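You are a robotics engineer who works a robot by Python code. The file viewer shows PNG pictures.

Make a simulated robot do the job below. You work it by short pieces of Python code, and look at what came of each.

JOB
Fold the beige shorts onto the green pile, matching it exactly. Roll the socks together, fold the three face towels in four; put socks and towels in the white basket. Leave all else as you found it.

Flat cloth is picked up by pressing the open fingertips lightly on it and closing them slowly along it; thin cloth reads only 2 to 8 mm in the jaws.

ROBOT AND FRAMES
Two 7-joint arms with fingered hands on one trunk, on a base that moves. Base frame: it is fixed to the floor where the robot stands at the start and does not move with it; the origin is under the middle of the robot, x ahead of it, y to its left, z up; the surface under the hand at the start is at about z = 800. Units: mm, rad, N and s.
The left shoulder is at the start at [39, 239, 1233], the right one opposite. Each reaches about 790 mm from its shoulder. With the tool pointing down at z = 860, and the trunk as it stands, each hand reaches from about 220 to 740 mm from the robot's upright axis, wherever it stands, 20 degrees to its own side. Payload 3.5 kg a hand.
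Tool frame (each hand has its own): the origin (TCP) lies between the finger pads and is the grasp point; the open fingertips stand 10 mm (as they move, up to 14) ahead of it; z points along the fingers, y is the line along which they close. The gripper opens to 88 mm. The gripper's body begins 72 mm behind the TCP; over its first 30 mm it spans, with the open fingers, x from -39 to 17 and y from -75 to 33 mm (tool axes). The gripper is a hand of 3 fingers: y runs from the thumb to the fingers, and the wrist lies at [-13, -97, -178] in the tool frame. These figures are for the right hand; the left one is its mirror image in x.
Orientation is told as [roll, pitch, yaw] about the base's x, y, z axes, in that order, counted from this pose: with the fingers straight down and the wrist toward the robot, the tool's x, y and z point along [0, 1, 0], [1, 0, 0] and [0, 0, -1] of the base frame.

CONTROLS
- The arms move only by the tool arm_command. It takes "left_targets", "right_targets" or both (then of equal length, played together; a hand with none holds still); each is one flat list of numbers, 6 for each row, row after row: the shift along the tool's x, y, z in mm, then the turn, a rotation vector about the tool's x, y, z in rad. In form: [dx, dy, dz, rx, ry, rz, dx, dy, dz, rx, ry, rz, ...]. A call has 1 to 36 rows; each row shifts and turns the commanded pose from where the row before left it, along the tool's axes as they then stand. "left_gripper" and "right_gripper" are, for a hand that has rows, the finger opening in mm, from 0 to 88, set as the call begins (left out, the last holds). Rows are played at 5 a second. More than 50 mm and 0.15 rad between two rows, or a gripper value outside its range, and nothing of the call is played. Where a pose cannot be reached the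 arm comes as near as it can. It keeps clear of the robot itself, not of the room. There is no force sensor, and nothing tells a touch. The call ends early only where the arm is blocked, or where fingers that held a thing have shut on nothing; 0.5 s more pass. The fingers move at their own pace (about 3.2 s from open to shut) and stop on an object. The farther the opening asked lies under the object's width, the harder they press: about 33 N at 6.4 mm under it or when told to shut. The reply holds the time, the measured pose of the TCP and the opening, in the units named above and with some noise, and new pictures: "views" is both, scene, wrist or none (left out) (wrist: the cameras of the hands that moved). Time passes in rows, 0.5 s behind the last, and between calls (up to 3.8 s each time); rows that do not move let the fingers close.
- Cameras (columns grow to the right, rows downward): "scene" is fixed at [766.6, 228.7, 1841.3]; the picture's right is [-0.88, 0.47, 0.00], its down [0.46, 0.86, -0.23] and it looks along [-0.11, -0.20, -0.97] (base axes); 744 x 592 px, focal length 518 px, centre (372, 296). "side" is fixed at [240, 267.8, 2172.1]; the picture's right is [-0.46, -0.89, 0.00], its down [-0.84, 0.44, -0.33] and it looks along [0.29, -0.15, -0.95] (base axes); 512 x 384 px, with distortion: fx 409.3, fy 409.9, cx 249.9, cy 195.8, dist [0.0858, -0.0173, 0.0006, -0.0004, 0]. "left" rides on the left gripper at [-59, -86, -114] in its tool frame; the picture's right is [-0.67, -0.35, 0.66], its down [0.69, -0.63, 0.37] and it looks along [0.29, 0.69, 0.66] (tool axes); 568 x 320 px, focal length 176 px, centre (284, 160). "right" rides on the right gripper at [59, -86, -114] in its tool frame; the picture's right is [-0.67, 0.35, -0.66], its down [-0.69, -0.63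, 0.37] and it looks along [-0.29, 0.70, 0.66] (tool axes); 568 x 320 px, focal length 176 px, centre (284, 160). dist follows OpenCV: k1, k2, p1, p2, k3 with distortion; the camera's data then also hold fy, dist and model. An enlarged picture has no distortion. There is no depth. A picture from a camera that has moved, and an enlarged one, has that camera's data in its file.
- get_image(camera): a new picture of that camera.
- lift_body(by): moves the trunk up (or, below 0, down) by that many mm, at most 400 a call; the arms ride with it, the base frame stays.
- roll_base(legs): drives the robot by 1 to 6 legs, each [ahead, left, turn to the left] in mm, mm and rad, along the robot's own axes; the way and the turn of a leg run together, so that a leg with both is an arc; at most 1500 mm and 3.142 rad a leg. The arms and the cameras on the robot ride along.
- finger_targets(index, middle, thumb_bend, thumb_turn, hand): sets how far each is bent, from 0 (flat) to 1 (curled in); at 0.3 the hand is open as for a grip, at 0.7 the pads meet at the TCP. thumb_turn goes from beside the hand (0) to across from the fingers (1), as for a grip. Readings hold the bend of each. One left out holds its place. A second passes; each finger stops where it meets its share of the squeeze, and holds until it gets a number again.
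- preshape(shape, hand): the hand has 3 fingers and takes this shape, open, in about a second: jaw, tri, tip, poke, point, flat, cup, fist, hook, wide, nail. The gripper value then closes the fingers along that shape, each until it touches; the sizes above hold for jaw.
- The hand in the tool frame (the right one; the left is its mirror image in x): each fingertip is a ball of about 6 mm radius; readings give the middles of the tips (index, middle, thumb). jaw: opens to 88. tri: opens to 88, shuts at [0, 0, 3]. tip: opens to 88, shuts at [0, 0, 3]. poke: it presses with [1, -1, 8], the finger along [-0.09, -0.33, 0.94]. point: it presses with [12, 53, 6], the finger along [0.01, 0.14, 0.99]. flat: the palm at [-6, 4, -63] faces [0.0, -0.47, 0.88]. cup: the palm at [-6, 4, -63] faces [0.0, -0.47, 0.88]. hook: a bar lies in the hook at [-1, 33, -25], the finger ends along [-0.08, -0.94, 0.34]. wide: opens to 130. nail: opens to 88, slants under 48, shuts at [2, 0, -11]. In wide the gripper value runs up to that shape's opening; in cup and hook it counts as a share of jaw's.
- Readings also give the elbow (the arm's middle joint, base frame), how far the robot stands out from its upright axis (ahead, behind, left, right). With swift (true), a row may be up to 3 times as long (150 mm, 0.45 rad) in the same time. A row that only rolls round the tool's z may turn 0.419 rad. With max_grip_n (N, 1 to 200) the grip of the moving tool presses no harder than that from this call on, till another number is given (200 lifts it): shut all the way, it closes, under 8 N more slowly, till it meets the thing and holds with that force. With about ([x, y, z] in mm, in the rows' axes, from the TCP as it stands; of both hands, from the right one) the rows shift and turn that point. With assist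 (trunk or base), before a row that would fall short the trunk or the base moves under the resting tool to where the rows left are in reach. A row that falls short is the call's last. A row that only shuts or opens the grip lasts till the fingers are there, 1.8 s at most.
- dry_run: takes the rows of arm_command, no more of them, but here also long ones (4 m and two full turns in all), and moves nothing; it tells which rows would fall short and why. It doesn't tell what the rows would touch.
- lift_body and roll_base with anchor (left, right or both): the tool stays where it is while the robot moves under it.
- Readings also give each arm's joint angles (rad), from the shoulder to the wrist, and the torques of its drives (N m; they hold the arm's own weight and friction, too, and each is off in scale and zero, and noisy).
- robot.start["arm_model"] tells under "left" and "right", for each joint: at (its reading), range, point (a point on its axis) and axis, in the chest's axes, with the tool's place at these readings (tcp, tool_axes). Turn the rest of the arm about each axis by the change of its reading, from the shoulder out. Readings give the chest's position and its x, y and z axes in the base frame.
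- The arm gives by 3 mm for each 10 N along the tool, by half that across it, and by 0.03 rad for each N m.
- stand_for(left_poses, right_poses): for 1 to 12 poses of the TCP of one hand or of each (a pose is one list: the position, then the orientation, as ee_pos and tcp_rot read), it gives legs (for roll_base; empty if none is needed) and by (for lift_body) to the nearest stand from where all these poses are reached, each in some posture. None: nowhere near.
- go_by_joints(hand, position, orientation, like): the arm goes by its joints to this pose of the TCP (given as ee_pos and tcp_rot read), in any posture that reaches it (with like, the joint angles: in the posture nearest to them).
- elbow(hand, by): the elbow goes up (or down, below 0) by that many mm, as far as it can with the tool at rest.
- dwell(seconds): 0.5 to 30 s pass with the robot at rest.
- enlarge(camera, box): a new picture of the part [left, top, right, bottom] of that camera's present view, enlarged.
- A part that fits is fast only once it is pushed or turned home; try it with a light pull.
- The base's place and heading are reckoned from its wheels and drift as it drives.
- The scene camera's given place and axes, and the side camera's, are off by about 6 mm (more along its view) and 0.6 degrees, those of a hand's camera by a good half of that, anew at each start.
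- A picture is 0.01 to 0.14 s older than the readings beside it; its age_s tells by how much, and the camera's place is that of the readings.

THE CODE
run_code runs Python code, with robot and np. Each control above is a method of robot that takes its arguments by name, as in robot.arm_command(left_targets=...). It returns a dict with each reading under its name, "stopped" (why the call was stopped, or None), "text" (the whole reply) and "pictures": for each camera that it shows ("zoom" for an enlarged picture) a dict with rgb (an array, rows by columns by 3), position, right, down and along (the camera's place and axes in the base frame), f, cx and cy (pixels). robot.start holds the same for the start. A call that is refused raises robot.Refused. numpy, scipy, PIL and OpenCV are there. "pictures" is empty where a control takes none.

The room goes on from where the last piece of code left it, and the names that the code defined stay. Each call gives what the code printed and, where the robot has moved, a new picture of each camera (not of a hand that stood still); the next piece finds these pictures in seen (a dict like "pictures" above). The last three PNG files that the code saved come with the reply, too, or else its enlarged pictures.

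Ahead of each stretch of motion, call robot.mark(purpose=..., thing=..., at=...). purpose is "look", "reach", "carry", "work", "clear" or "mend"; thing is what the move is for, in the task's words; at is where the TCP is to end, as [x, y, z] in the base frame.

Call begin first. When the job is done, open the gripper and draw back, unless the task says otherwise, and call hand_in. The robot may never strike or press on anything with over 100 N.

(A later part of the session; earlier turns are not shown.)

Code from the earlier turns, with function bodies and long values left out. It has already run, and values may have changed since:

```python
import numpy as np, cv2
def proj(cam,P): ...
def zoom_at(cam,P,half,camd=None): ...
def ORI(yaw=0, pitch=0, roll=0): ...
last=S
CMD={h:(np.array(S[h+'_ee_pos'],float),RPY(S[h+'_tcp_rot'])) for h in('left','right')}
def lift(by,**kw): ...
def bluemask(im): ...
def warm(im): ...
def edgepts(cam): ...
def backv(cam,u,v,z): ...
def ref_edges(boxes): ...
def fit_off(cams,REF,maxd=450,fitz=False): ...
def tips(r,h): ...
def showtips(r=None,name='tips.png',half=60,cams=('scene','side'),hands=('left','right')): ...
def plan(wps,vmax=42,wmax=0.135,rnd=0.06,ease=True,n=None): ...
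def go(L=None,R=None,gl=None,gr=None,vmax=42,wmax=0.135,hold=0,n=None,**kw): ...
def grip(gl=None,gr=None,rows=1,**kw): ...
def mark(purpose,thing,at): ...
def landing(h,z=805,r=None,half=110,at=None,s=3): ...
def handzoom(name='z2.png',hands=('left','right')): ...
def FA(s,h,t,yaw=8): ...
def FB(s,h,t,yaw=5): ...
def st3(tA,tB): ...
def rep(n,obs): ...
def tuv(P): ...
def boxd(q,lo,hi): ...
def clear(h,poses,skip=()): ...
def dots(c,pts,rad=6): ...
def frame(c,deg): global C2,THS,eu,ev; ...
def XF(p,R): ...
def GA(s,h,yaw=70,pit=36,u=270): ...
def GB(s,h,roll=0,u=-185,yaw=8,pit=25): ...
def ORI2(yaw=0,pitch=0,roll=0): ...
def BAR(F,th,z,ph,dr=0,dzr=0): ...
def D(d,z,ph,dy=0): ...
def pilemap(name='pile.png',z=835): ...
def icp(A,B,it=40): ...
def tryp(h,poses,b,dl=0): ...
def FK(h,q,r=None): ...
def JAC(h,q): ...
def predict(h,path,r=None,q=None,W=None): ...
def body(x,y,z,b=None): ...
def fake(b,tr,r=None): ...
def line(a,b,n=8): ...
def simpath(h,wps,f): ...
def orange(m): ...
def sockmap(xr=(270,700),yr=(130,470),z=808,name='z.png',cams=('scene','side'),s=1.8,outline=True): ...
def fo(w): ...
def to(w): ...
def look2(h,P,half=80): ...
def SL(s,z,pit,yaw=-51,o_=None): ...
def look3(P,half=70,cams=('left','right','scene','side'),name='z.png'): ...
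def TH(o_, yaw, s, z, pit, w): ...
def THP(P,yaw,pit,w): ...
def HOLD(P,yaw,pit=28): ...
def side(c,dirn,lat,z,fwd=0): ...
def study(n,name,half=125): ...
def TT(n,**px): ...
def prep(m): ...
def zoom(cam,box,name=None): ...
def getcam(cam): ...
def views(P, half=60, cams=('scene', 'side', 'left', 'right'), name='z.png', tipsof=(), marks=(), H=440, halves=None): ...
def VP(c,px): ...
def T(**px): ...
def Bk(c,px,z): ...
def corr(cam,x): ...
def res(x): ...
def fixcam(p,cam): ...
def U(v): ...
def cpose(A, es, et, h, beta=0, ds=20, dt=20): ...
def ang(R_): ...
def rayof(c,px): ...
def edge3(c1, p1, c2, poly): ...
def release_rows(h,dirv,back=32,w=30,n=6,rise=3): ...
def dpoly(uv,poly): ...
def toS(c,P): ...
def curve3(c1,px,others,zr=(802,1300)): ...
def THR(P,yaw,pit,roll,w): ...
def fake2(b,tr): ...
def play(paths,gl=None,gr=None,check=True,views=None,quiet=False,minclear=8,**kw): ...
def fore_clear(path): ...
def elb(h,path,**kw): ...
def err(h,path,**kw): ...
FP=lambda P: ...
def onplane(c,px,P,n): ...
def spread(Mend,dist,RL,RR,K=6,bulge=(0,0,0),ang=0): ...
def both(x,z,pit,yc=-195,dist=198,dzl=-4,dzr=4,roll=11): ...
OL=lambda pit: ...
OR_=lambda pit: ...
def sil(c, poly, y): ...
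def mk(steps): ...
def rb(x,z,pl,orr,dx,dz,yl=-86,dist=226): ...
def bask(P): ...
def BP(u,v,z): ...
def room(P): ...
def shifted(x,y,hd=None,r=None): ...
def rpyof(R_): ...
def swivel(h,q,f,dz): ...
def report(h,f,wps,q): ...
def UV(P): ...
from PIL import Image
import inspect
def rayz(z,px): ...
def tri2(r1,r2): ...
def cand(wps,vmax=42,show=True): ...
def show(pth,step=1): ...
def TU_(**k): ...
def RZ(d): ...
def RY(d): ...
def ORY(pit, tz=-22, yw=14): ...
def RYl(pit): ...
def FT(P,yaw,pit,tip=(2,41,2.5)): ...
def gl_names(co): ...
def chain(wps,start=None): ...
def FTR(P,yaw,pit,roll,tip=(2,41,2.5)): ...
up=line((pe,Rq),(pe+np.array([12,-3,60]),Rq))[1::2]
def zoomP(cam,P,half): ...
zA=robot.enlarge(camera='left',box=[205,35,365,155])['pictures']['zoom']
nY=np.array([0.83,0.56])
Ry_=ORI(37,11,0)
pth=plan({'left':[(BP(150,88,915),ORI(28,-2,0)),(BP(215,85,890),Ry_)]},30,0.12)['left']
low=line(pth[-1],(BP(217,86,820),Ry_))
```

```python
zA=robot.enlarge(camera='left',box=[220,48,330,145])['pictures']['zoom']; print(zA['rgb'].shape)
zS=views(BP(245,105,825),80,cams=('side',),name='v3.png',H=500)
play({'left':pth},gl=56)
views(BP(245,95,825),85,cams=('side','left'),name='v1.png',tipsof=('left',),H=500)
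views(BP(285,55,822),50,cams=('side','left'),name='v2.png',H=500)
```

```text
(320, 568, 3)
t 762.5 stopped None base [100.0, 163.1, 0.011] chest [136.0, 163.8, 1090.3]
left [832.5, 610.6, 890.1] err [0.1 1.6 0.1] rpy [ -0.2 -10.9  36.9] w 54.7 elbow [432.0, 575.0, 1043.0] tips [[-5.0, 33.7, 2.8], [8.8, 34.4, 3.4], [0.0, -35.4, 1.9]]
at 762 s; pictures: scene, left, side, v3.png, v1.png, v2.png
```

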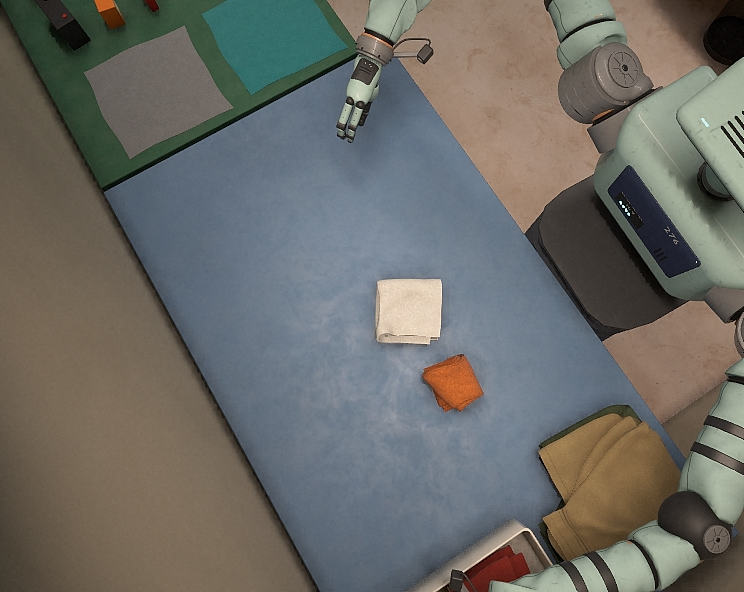

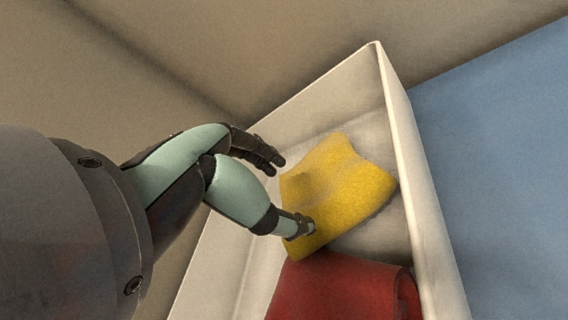

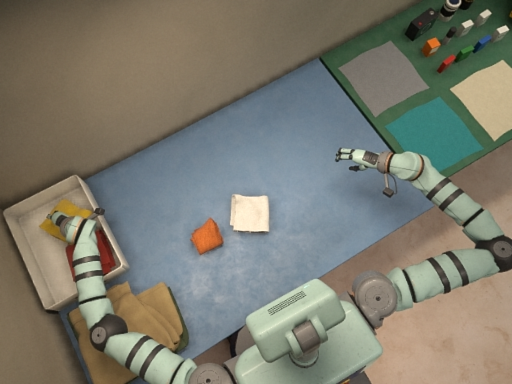

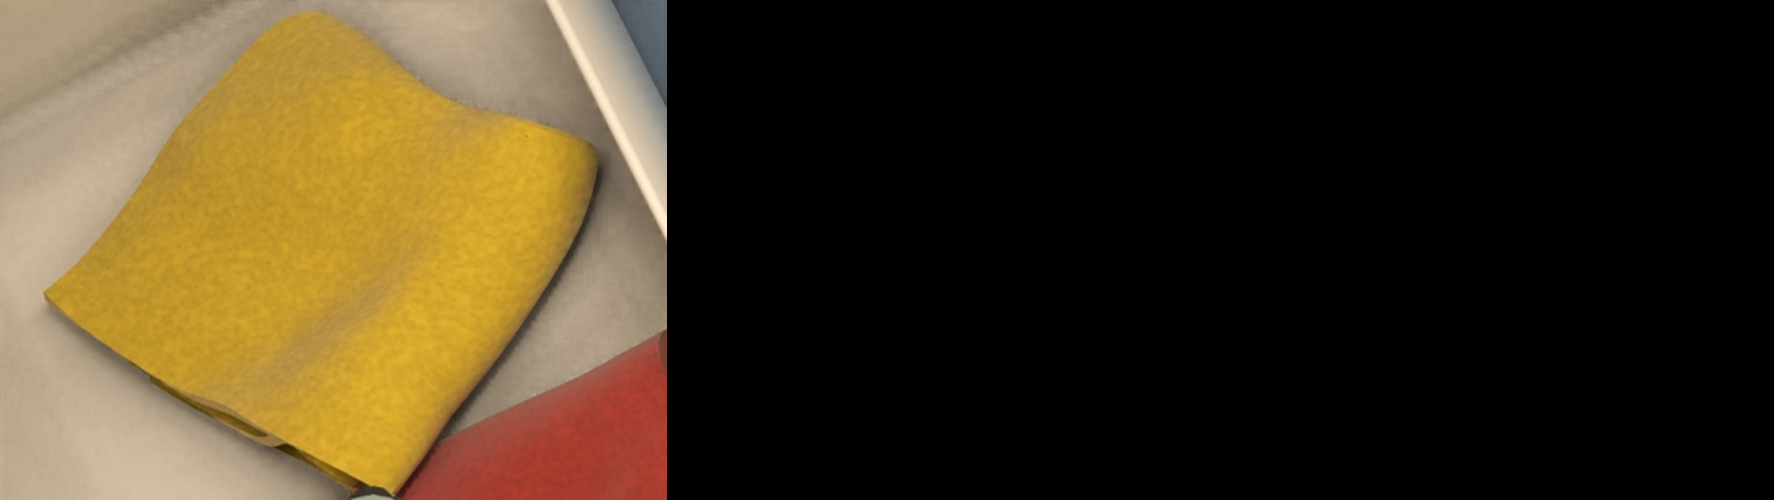

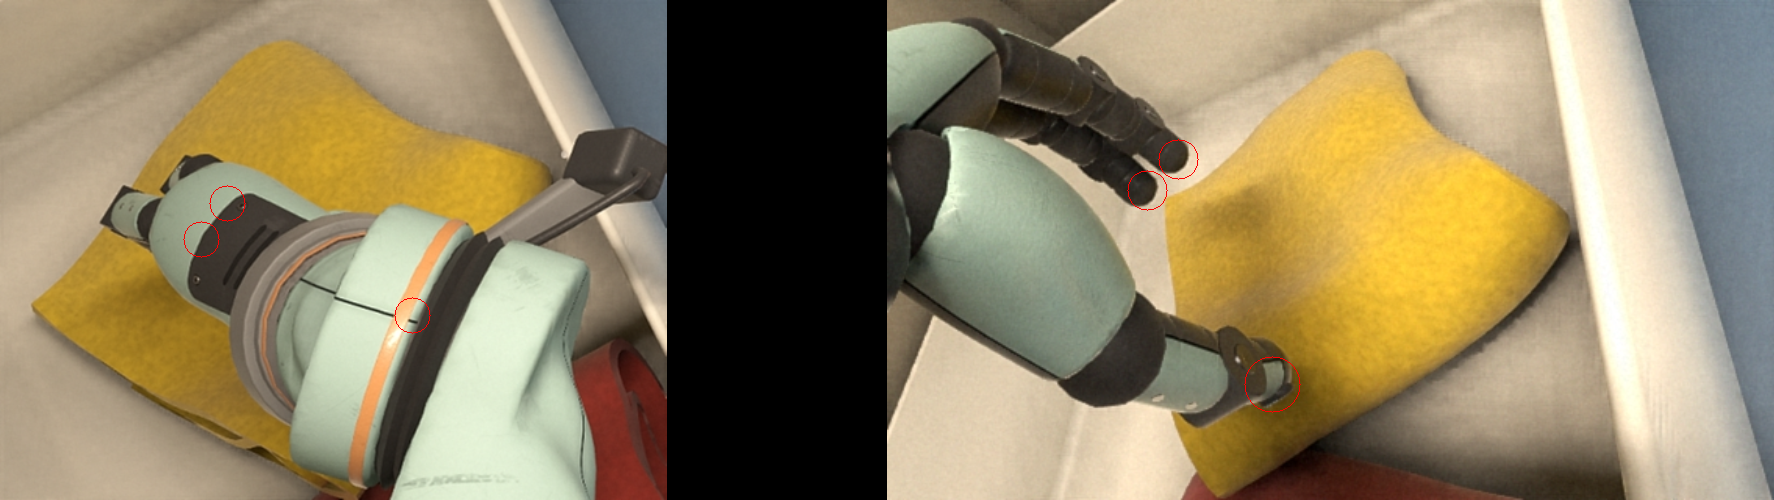

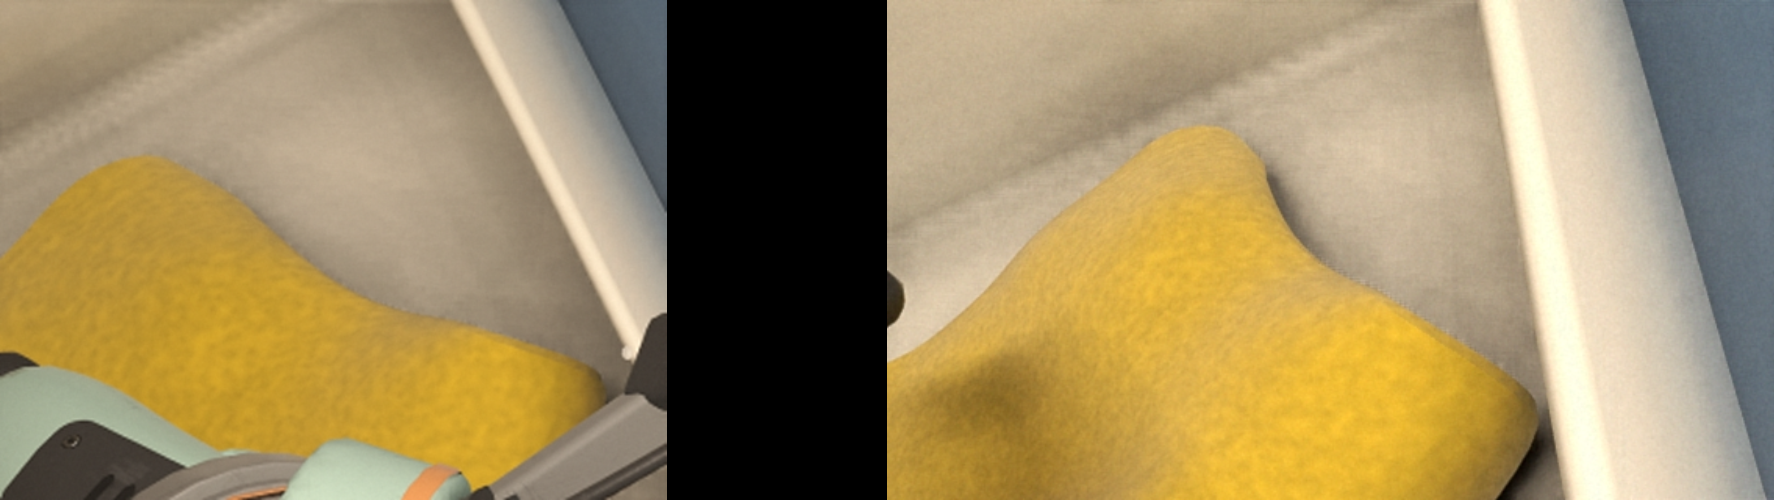

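```python
import cv2
from scipy.ndimage import gaussian_filter as gf, map_coordinates as mc
zB=robot.enlarge(camera='left',box=[255,120,415,270])['pictures']['zoom']
def prj(z,P):
    d=P-np.array(z['position']); a=d@np.array(z['along'])
    return z['cx']+z['f']*(d@np.array(z['right']))/a, z['cy']+z['f']*(d@np.array(z['down']))/a
def sweep(zs,uu,vv,zz,sig=5):
    U_,V_=np.meshgrid(uu,vv,indexing='ij')
    o=BP(0,0,0); eu=BP(1,0,0)-o; ev=BP(0,1,0)-o
    sc=[];ims=[]
    for h in zz:
        P=o+U_[...,None]*eu+V_[...,None]*ev; P[...,2]=h
        I=[]
        for z in zs:
            x,y=prj(z,P); g=np.log(z['rgb'][...,:2].astype(float).mean(2)+5)
            im=mc(g,[y,x],order=1,cval=0); im=gf(im,0.8)-gf(im,2.5); I.append(np.clip(im,-0.03,0.03))
        sc.append(gf(I[0]*I[1],sig)/np.sqrt(gf(I[0]**2,sig)*gf(I[1]**2,sig)+1e-12))
    sc=np.array(sc); return zz[sc.argmax(0)],sc.max(0)
uu=np.arange(150,340,1.);vv=np.arange(5,205,1.);zz=np.arange(802,862,1.)
Hh,Sc=sweep([zA,zB],uu,vv,zz,sig=5)
for s0,nm in [(-35,'right'),(0,'mid'),(35,'left')]:
    row=[]
    for t in range(-6,150,8):
        q=np.array([197,69])+t*nY+s0*np.array([-0.56,0.83])
        i,j=int(round(q[0]-150)),int(round(q[1]-5))
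        if 0<=i<len(uu) and 0<=j<len(vv): row.append(f"{t}:{Hh[i,j]:.0f}({Sc[i,j]:.1f})")
    print(nm,' '.join(row))
im=cv2.applyColorMap(np.clip((Hh-802)*4.2,0,255).astype(np.uint8),cv2.COLORMAP_JET)[...,::-1].copy(); im[Sc<0.45]=0
Image.fromarray(im[::-1,::-1]).resize((800,760),Image.NEAREST).save('v3.png')
```

```text
right -6:813(0.7) 2:809(0.9) 10:813(0.9) 18:811(0.8) 26:846(0.7) 34:846(0.6) 42:845(0.5) 50:843(0.4) 58:841(0.6) 66:841(0.7) 74:841(0.7) 82:841(0.6) 90:841(0.4) 98:812(0.3) 106:836(0.3) 114:833(0.5) 122:829(0.5) 130:824(0.4) 138:818(0.4) 146:861(0.5)
mid -6:811(0.8) 2:810(0.9) 10:811(0.9) 18:811(0.8) 26:843(0.7) 34:842(0.4) 42:835(0.3) 50:834(0.4) 58:832(0.5) 66:832(0.4) 74:832(0.4) 82:832(0.4) 90:837(0.3) 98:819(0.3) 106:859(0.2) 114:830(0.3) 122:829(0.5) 130:826(0.5) 138:820(0.6) 146:817(0.6)
left -6:827(0.7) 2:825(0.7) 10:823(0.8) 18:820(0.7) 26:856(0.3) 34:855(0.4) 42:855(0.3) 50:804(0.3) 58:832(0.4) 66:831(0.4) 74:829(0.5) 82:829(0.6) 90:829(0.6) 98:828(0.6) 106:828(0.5) 114:828(0.4) 122:827(0.3) 130:842(0.3) 138:822(0.5) 146:819(0.8)
at 762 s; pictures: v3.png
```

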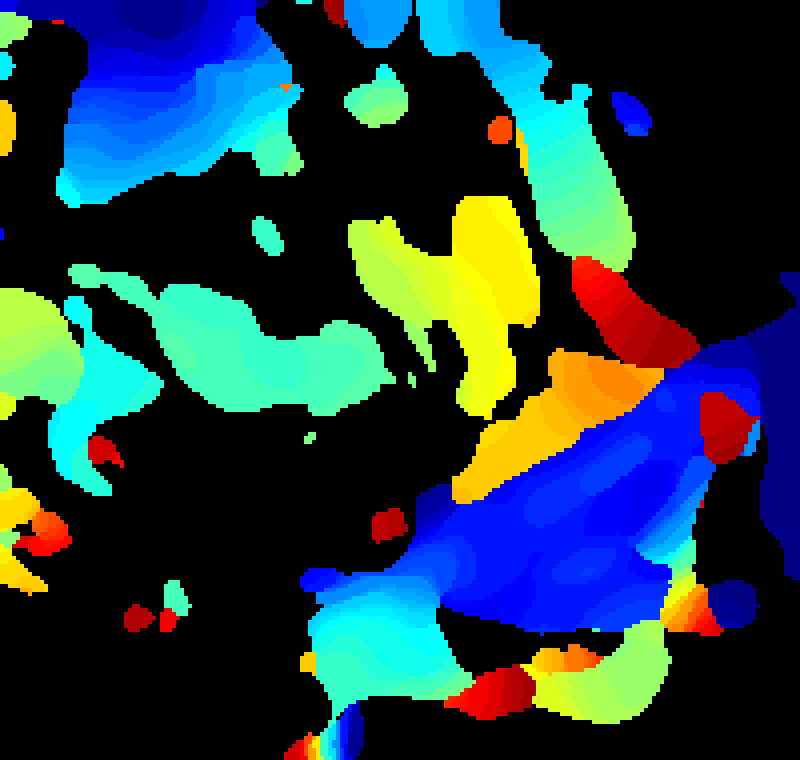

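```python
Ry_=ORI(37,16,-6)
Pq=BP(219.5,82,825)
tp=[Pq+Ry_@np.array(t) for t in [(-5,34.3,3),(9,34.5,3.3),(0,-35.6,1.9)]]
print(np.round([UV(t) for t in tp]))
low=line(CMD['left'],(BP(217,82,850),Ry_))+line((BP(217,82,850),Ry_),(Pq,Ry_))
print(len(low),elb('left',low),err('left',low),clear('left',low))
from PIL import ImageDraw
outs=[]
for z in (zA,zB):
    im=Image.fromarray(z['rgb']).resize((1136,640),Image.LANCZOS); d_=ImageDraw.Draw(im)
    for t in tp:
        x,y=prj(z,t); rr=2*6*z['f']/np.linalg.norm(t-np.array(z['position'])); d_.ellipse([2*x-rr,2*y-rr,2*x+rr,2*y+rr],outline=(255,0,0))
    for h,c in ((804,(0,0,255)),(822,(0,255,0))):
        a=prj(z,BP(163,119,h));b=prj(z,BP(230,19,h)); d_.line([2*a[0],2*a[1],2*b[0],2*b[1]],fill=c)
    outs.append(np.array(im))
Image.fromarray(np.vstack(outs)).save('v1.png')
```

```text
[[250.  97. 832.]
 [243. 109. 830.]
 [192.  62. 813.]]
16 ('elbow end', [424.0, 573.0, 1006.0], 'q', [1.18, 0.9, -0.88, 0.93, 0.75, -1.03, 1.52], 'min clear', [('basket', (37, 15, 'w')), ('pile', (87, 15, 'fore1'))]) 0.2 (23, 15, 'cam', 'basket')
at 762 s; pictures: v1.png
```

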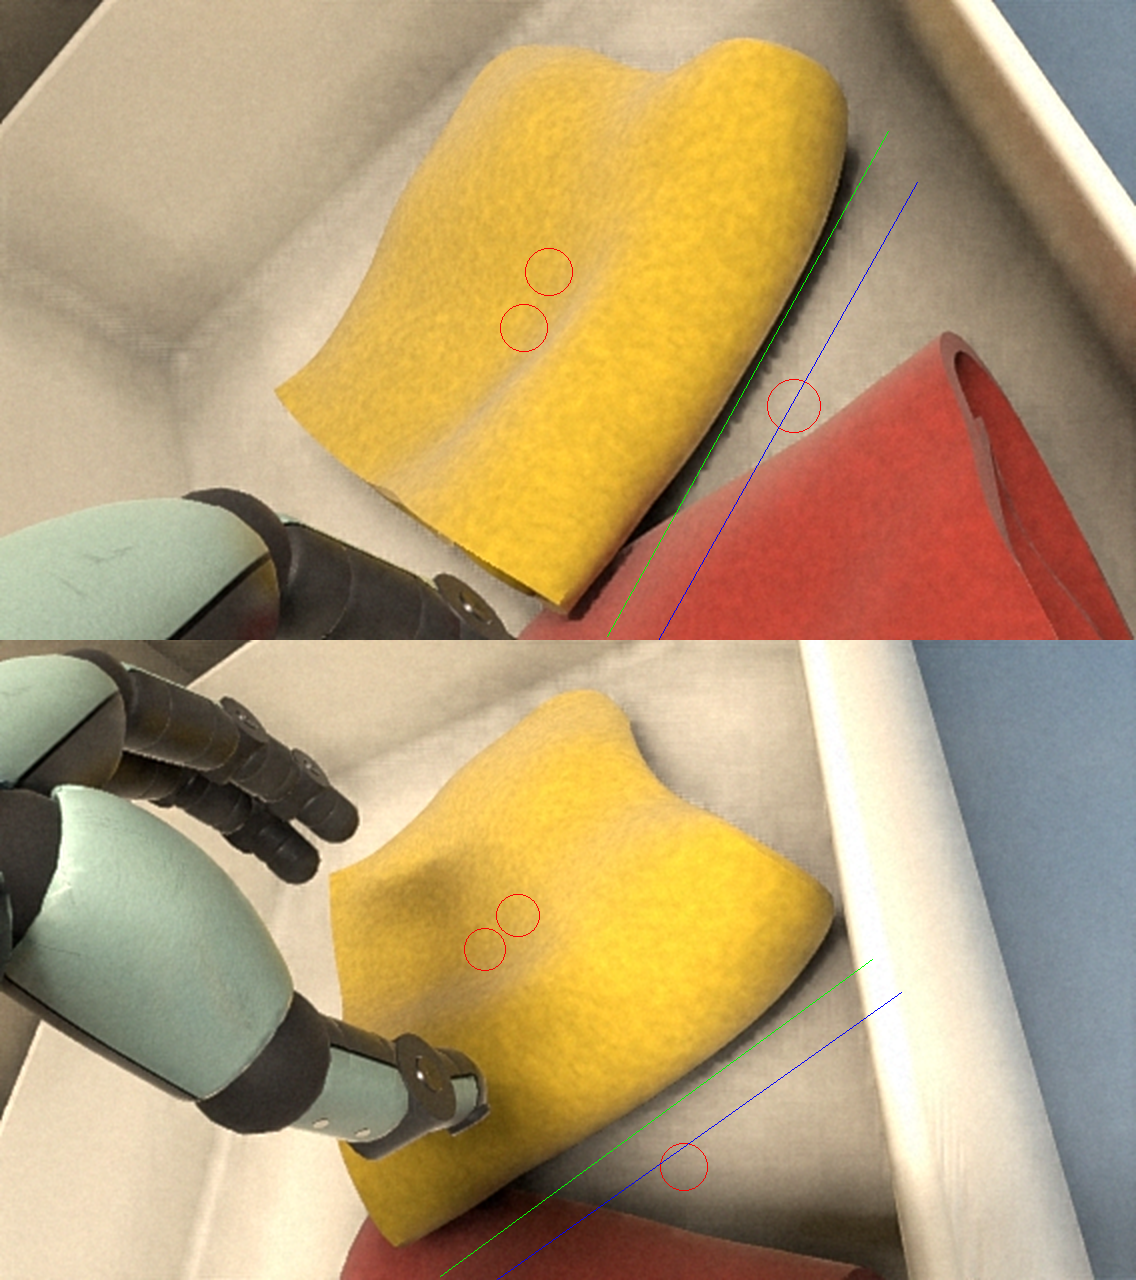

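```python
Pq=BP(220.5,82.5,826)
low=plan({'left':[(BP(216,81,852),Ry_),(Pq,Ry_)]},20,0.1)['left']
print(len(low),elb('left',low),err('left',low),clear('left',low))
play({'left':low})
print(np.round([UV(t) for t in tips(last,'left')],1))
views(BP(245,105,825),90,cams=('side','left'),name='v2.png',tipsof=('left',),H=500)
play({'left':[(Pq,Ry_)]*6},gl=22,max_grip_n=6)
print(np.round([UV(t) for t in tips(last,'left')],1))
views(BP(245,105,825),90,cams=('side','left'),name='v1.png',tipsof=('left',),H=500)
```

```text
5 ('elbow end', [425.0, 573.0, 1006.0], 'q', [1.19, 0.89, -0.88, 0.93, 0.75, -1.03, 1.52], 'min clear', [('basket', (38, 4, 'w')), ('pile', (88, 4, 'fore1'))]) 0.2 (23, 4, 'cam', 'basket')
t 763.9 stopped None base [100.0, 163.1, 0.011] chest [136.1, 163.6, 1089.4]
left [838.1, 608.9, 825.7] err [ 0.   2.1 -0.3] rpy [ -6.4 -15.7  38.7] w 54.7 elbow [422.0, 577.0, 1010.0] tips [[-5.0, 33.7, 2.8], [8.8, 34.4, 3.4], [0.0, -35.4, 1.9]]
[[251.  99. 833.]
 [244. 111. 831.]
 [193.  65. 814.]]
t 765.9 stopped None base [100.0, 163.1, 0.011] chest [136.0, 163.5, 1089.4]
left [838.1, 608.8, 826.4] err [0.  2.  0.4] rpy [ -6.3 -15.7  38.7] w 19.0 elbow [422.0, 577.0, 1010.0] tips [[-5.6, 14.9, 3.8], [8.2, 16.0, 3.7], [0.5, -14.2, 1.8]]
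[[237.  88. 827.]
 [230. 100. 826.]
 [210.  77. 821.]]
at 766 s; pictures: scene, left, side, v2.png, v1.png
```

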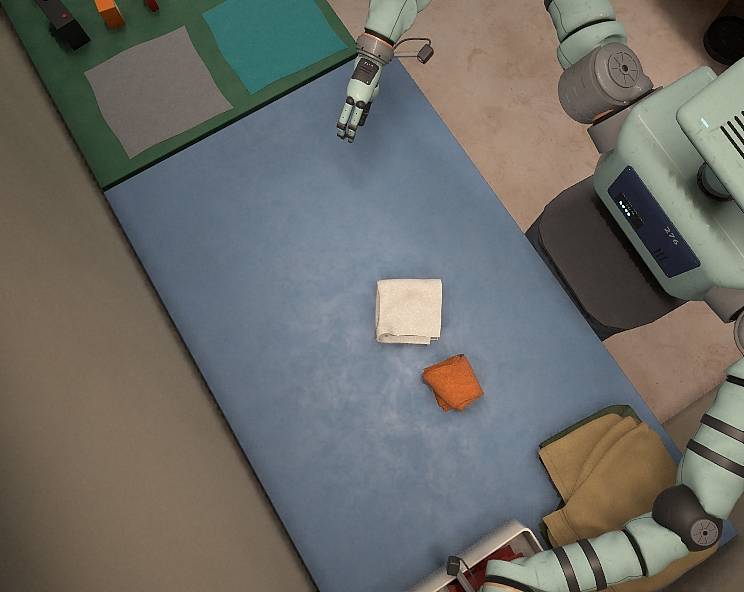

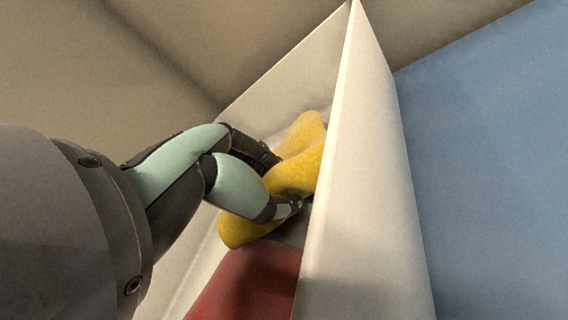

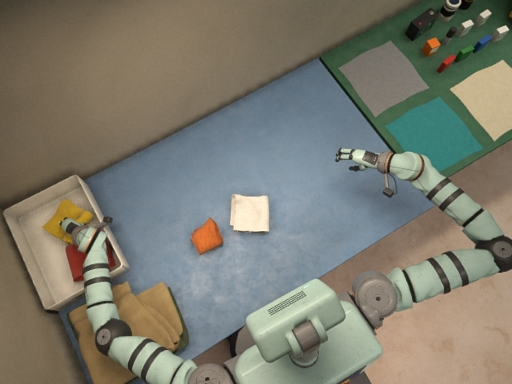

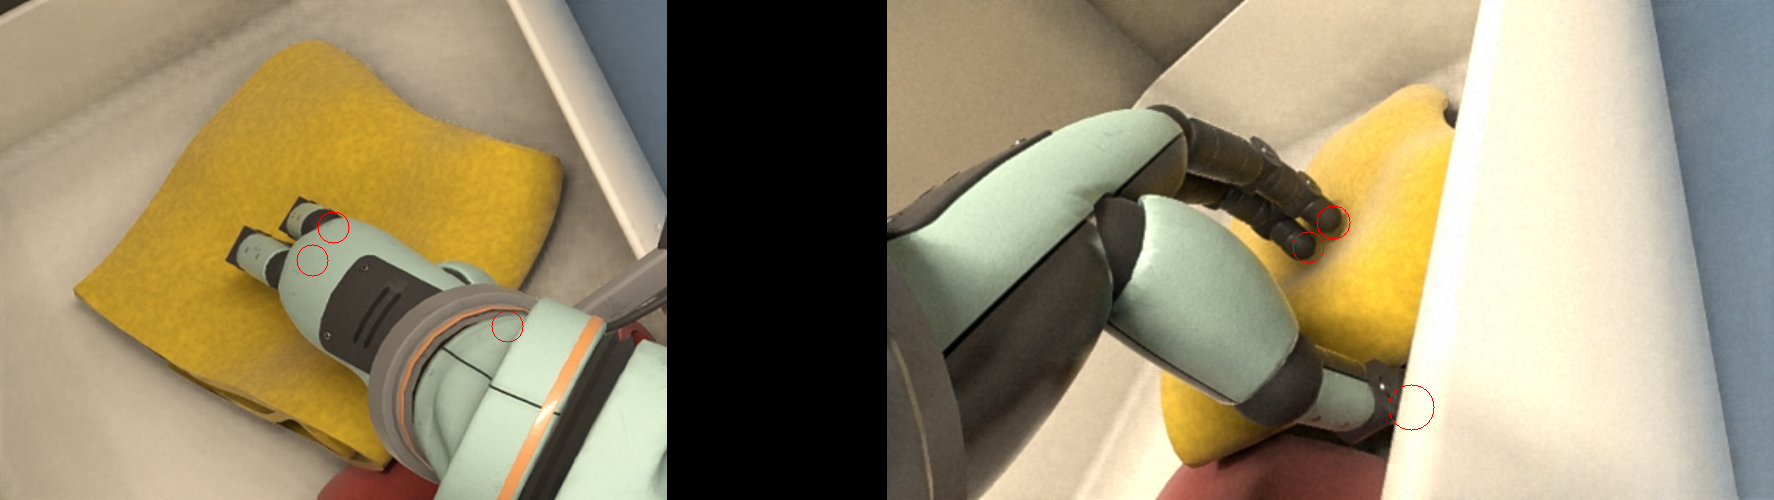

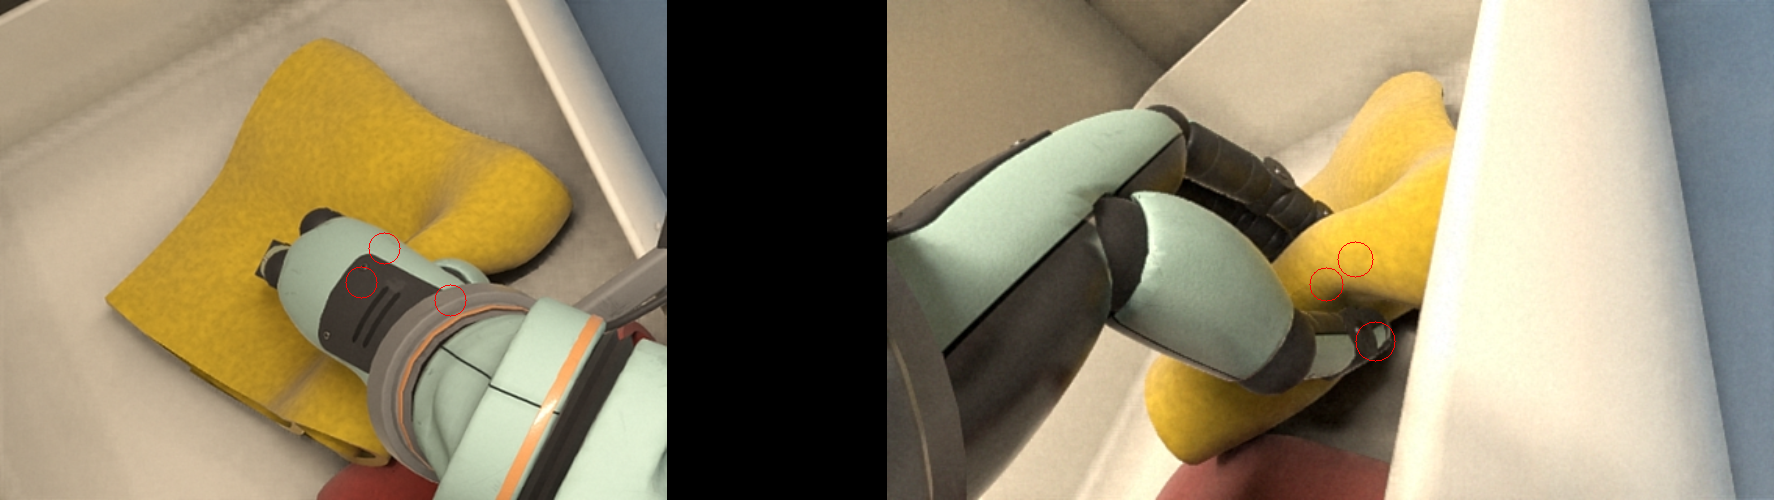

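```python
R1_=ORI(22,28,-5)
pth=[(Pq,Ry_)]*4+plan({'left':[(BP(224,85,848),ORI(33,19,-6)),(BP(232,92,888),R1_)]},11,0.07)['left']
print(len(pth),elb('left',pth),err('left',pth),clear('left',pth))
play({'left':pth},gl=0,max_grip_n=7)
print(np.round([UV(t) for t in tips(last,'left')],1))
views(BP(250,105,835),95,cams=('side','left'),name='v1.png',tipsof=('left',),H=500)
views(BP(255,165,830),50,cams=('side','left'),name='v2.png',H=500)
```

```text
12 ('elbow end', [400.0, 610.0, 1028.0], 'q', [1.17, 1.06, -0.91, 1.09, 0.63, -0.75, 1.39], 'min clear', [('basket', (38, 3, 'w')), ('wallL', (76, 11, 'elbow'))]) 0.2 (23, 0, 'cam', 'basket')
t 768.6 stopped None base [100.0, 163.1, 0.011] chest [136.3, 164.0, 1089.4]
left [848.8, 619.6, 887.1] err [-0.2  2.6 -0.9] rpy [ -5.7 -27.7  24.6] w 17.3 elbow [397.0, 613.0, 1028.0] tips [[-5.2, 13.5, 2.9], [9.2, 13.2, 2.1], [-0.9, -10.1, 0.3]]
[[246.  94. 891.]
 [241. 108. 891.]
 [224.  91. 882.]]
at 769 s; pictures: scene, left, side, v1.png, v2.png
```

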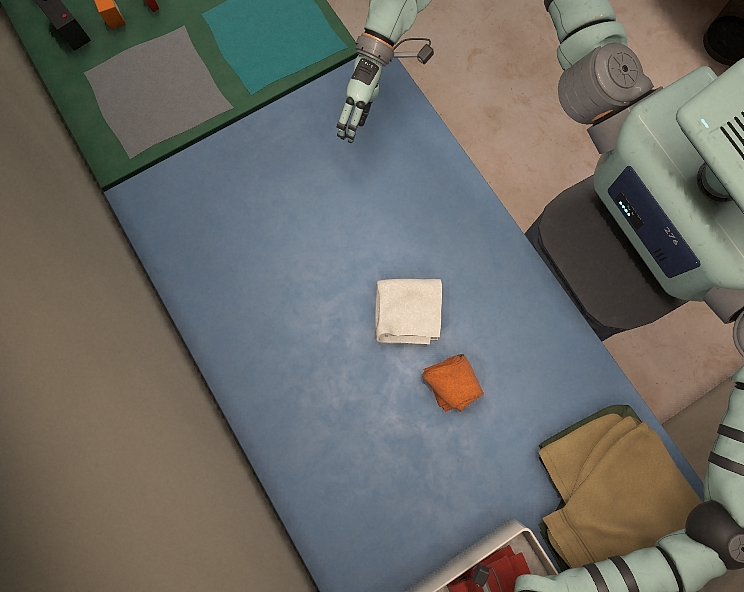

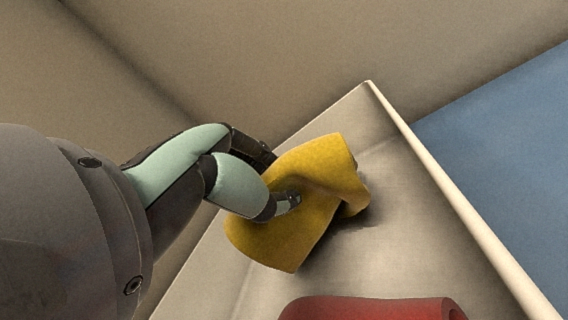

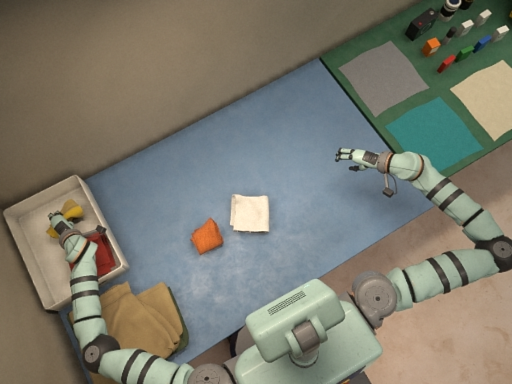

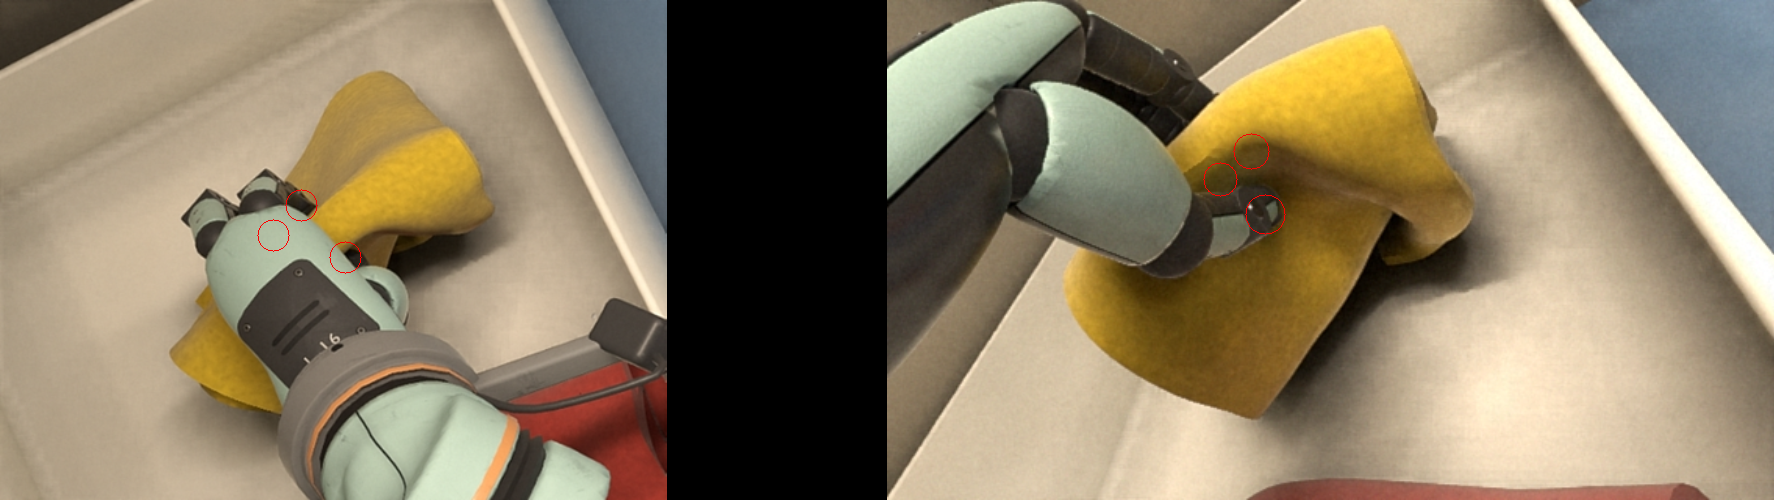

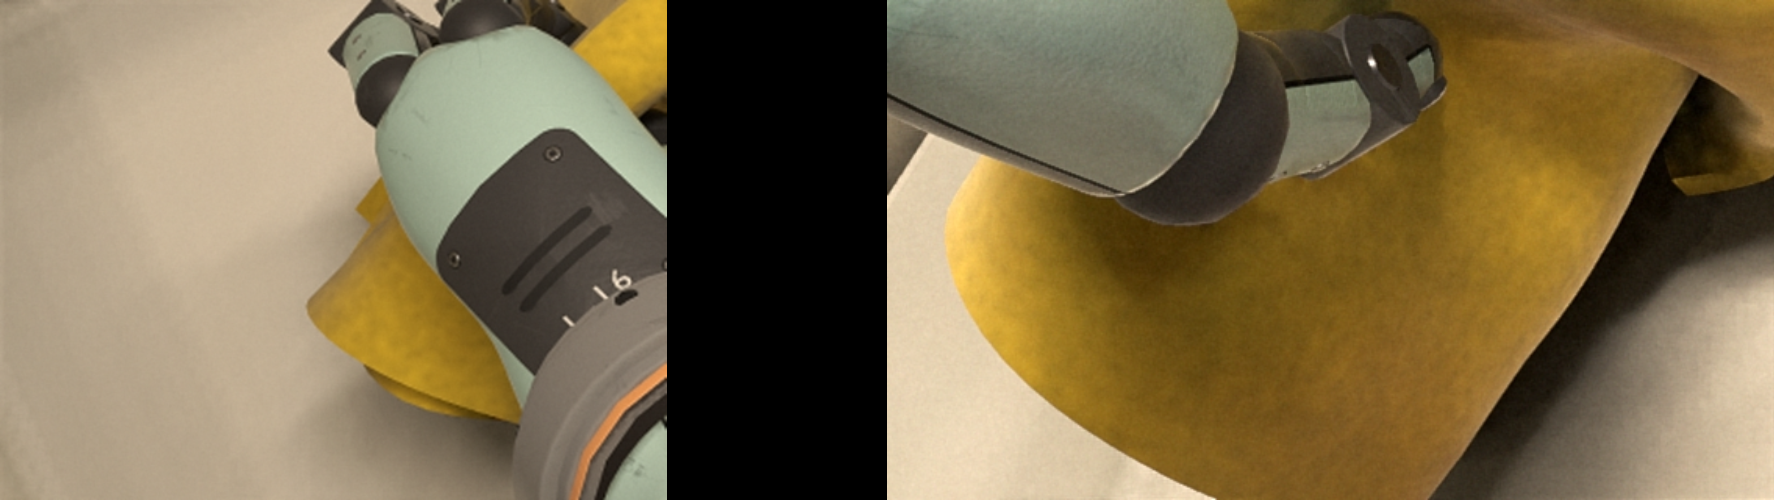

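```python
views(BP(250,105,835),95,cams=('side','left'),name='v1.png',H=500)
print('bulge',TU_(side=(493,208),left=(1472,210)),'top R',TU_(side=(448,128),left=(1390,28)),'apexL',TU_(side=(171,352),left=(1066,285)),'piece',TU_(side=(420,243),left=(1388,262)))
for nm,px in [('bellyL',(1255,418)),('piece',(1388,262)),('bellymid',(1330,320))]:
    o,d=rayof('left',px); print(nm,[np.round(UV(o+d*(o[2]-h)/-d[2])).astype(int).tolist() for h in (806,820,835,850)])
views(BP(250,62,825),36,cams=('side','left'),name='v2.png',H=500)
```

```text
bulge ([227.0, 43.0, 854.0], [0.4, 0.4]) top R ([240.0, 33.0, 904.0], [0.2, 0.2]) apexL ([209.0, 153.0, 905.0], [3.6, 3.6]) piece ([233.0, 76.0, 841.0], [2.0, 2.0])
bellyL [[212, 162, 806], [203, 147, 820], [195, 131, 835], [186, 115, 850]]
piece [[264, 100, 806], [251, 91, 820], [237, 81, 835], [223, 71, 850]]
bellymid [[245, 128, 806], [234, 116, 820], [222, 103, 835], [209, 91, 850]]
at 769 s; pictures: v1.png, v2.png
```

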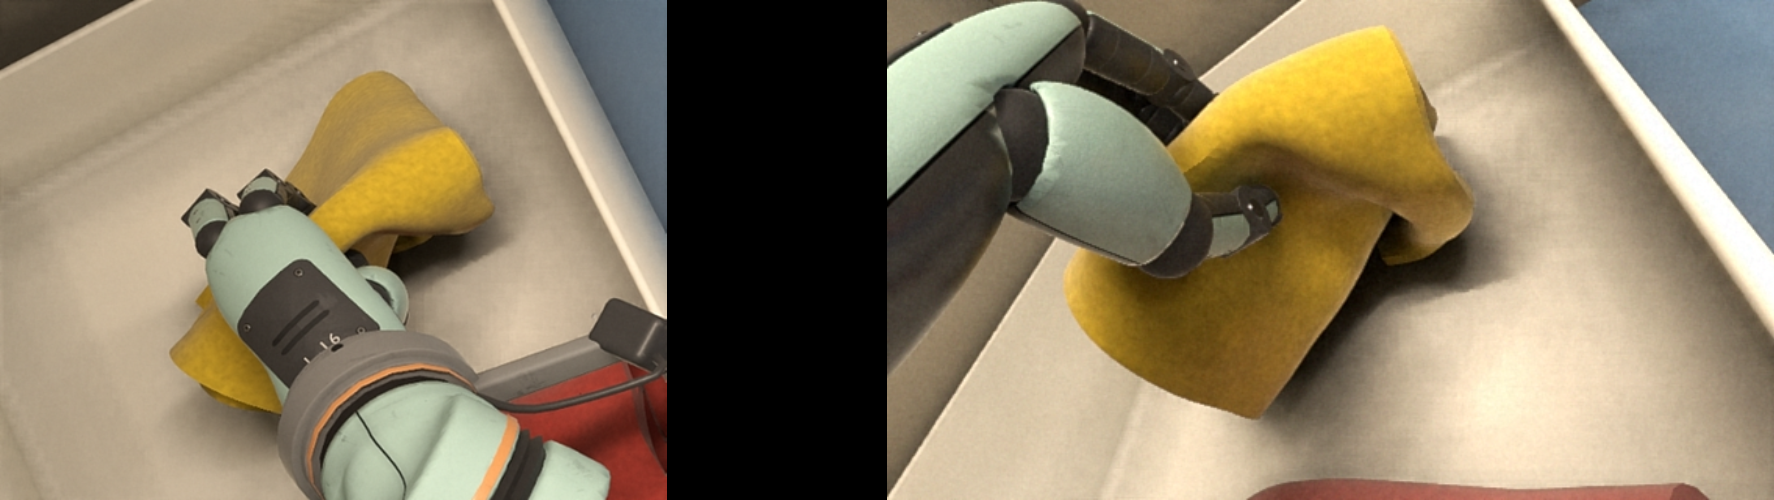

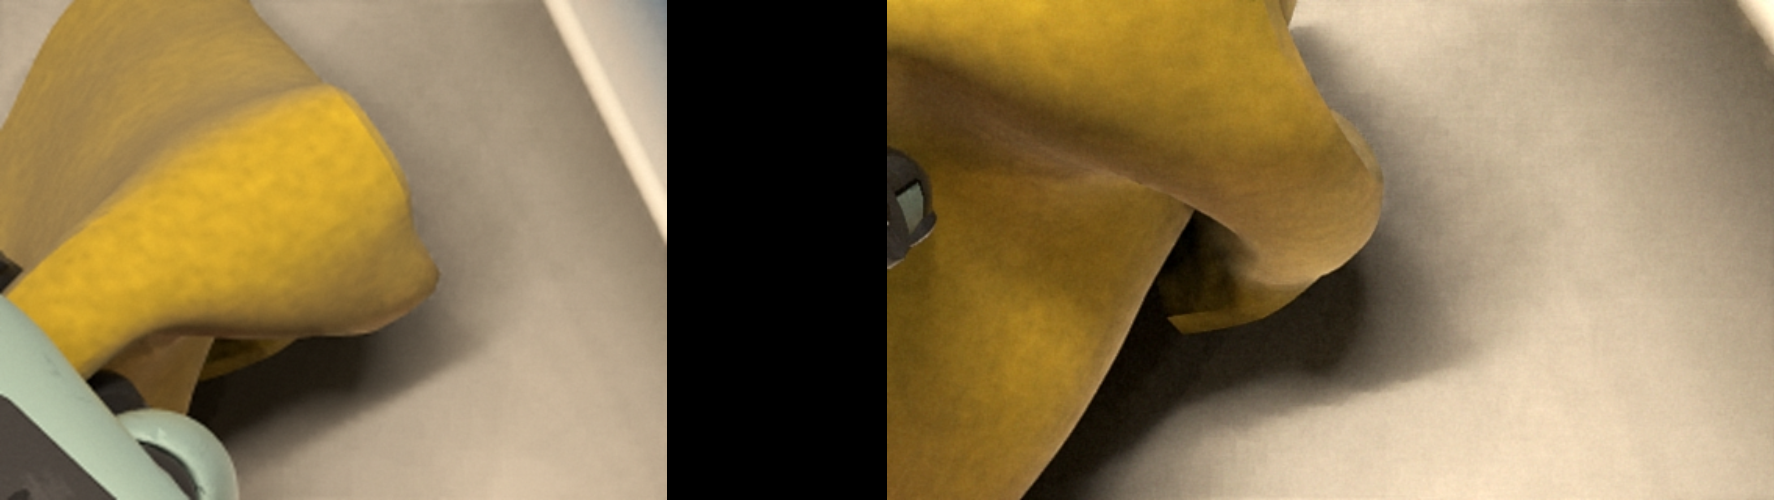

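```python
R2_=ORI(18,30,0)
pth=plan({'left':[(BP(240,95,965),R2_)]},20,0.07)['left']
print(len(pth),elb('left',pth),err('left',pth),clear('left',pth))
play({'left':pth},gl=0,max_grip_n=7)
print(np.round([UV(t) for t in tips(last,'left')],1))
views(BP(245,100,905),95,cams=('side','left'),name='v1.png',tipsof=('left',),H=500)
```

```text
6 ('elbow end', [404.0, 615.0, 1065.0], 'q', [1.29, 1.13, -0.92, 1.12, 0.8, -0.79, 1.16], 'min clear', [('wallL', (71, 5, 'elbow')), ('basket', (80, 0, 'w'))]) 0.3 (57, 0, 'cam', 'basket')
t 770.2 stopped None base [100.0, 163.1, 0.011] chest [136.1, 163.9, 1090.1]
left [857.0, 623.0, 965.0] err [0.2 2.5 0. ] rpy [ -0.2 -29.9  18.3] w 17.3 elbow [400.0, 617.0, 1069.0] tips [[-5.2, 13.5, 2.9], [9.2, 13.2, 2.1], [-2.0, -10.0, 1.3]]
[[254.  96. 969.]
 [250. 110. 970.]
 [233.  94. 959.]]
at 771 s; pictures: scene, left, side, v1.png
```

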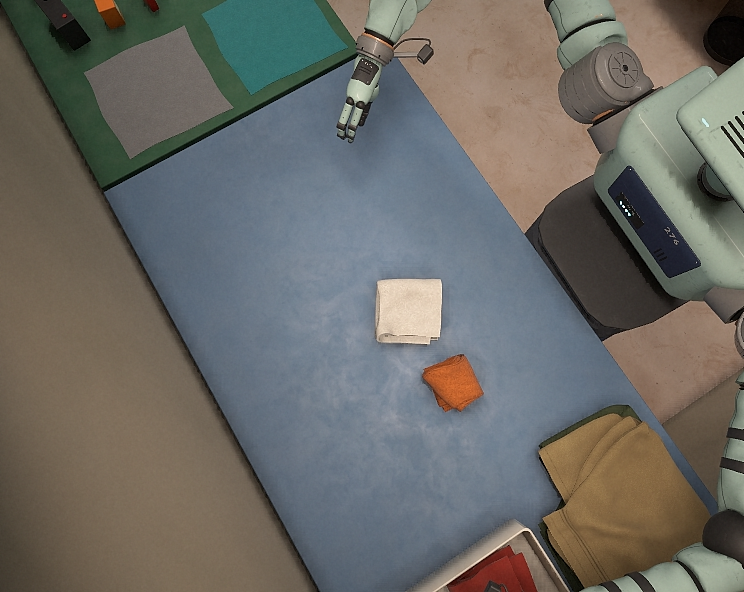

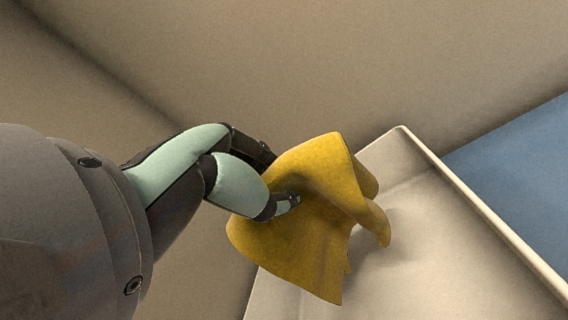

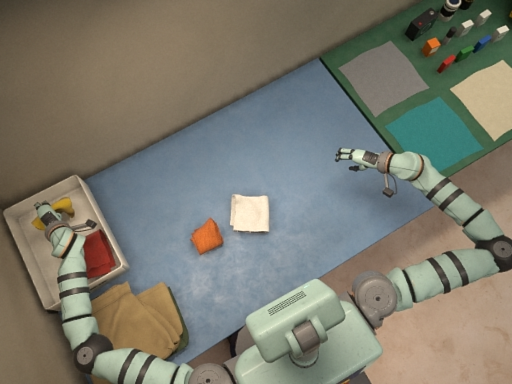

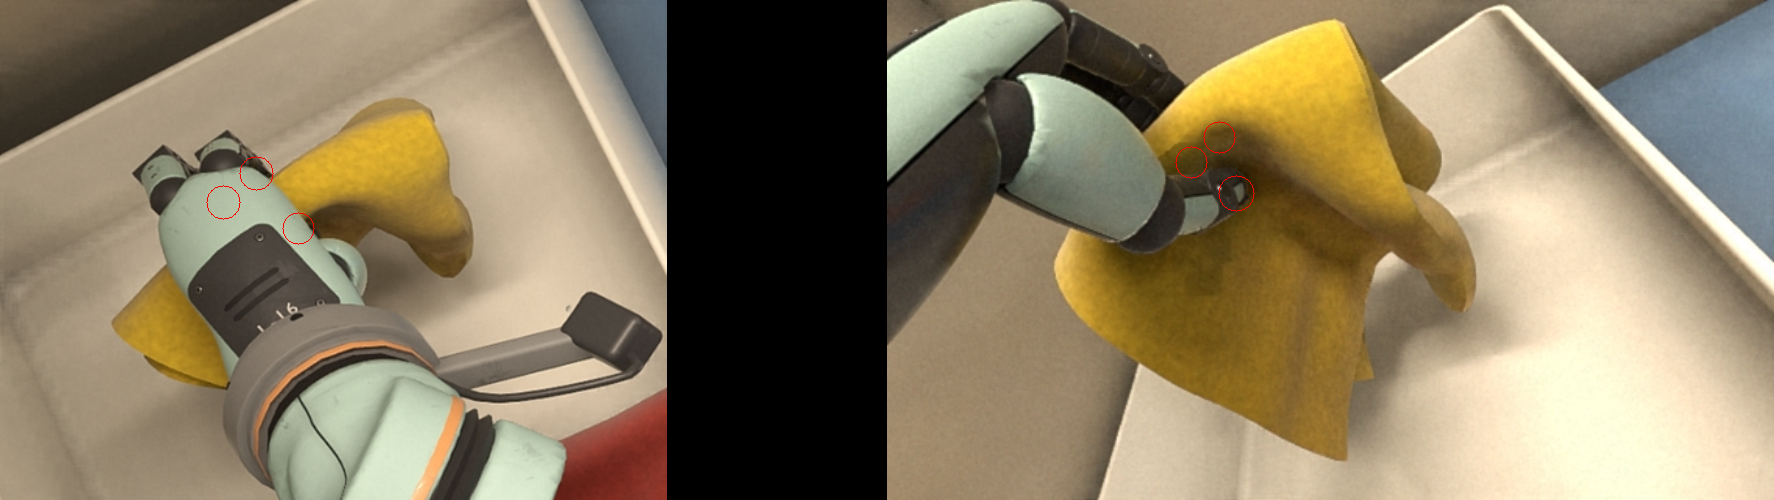

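```python
print('tipR',TU_(side=(450,277),left=(1465,312)),'apexR',TU_(side=(430,112),left=(1340,22)),'apexL',TU_(side=(112,323),left=(1057,265)),'fingerR',TU_(side=(400,98),left=(1440,160)),'hem',TU_(side=(375,226),left=(1392,250)))
for nm,px in [('L4',(1345,460)),('L3',(1373,378)),('hem',(1375,265)),('fR',(1440,170))]:
    o,d=rayof('left',px); print(nm,[np.round(UV(o+d*(o[2]-h)/-d[2])).astype(int).tolist() for h in (845,860,875,890,905)])
print('edge',TU_(side=(200,377),left=(1170,372)),TU_(side=(226,386),left=(1230,405)))
views(BP(235,125,880),55,cams=('side','left'),name='v2.png',H=500)
views(BP(245,45,900),45,cams=('side','left'),name='v3.png',H=500)
```

```text
tipR ([233.0, 74.0, 870.0], [2.2, 2.2]) apexR ([238.0, 33.0, 980.0], [0.9, 0.9]) apexL ([219.0, 155.0, 985.0], [2.3, 2.3]) fingerR ([308.0, 63.0, 870.0], [0.8, 0.8]) hem ([259.0, 88.0, 883.0], [0.8, 0.8])
L4 [[210, 146, 845], [203, 134, 860], [196, 123, 875], [189, 111, 890], [182, 99, 905]]
L3 [[238, 129, 845], [228, 119, 860], [219, 108, 875], [210, 98, 890], [200, 88, 905]]
hem [[291, 120, 845], [277, 110, 860], [263, 101, 875], [249, 91, 890], [235, 82, 905]]
fR [[331, 73, 845], [313, 67, 860], [296, 62, 875], [279, 56, 890], [262, 51, 905]]
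edge ([210.0, 153.0, 931.0], [4.0, 4.0]) ([214.0, 155.0, 901.0], [5.7, 5.7])
at 771 s; pictures: v2.png, v3.png
```

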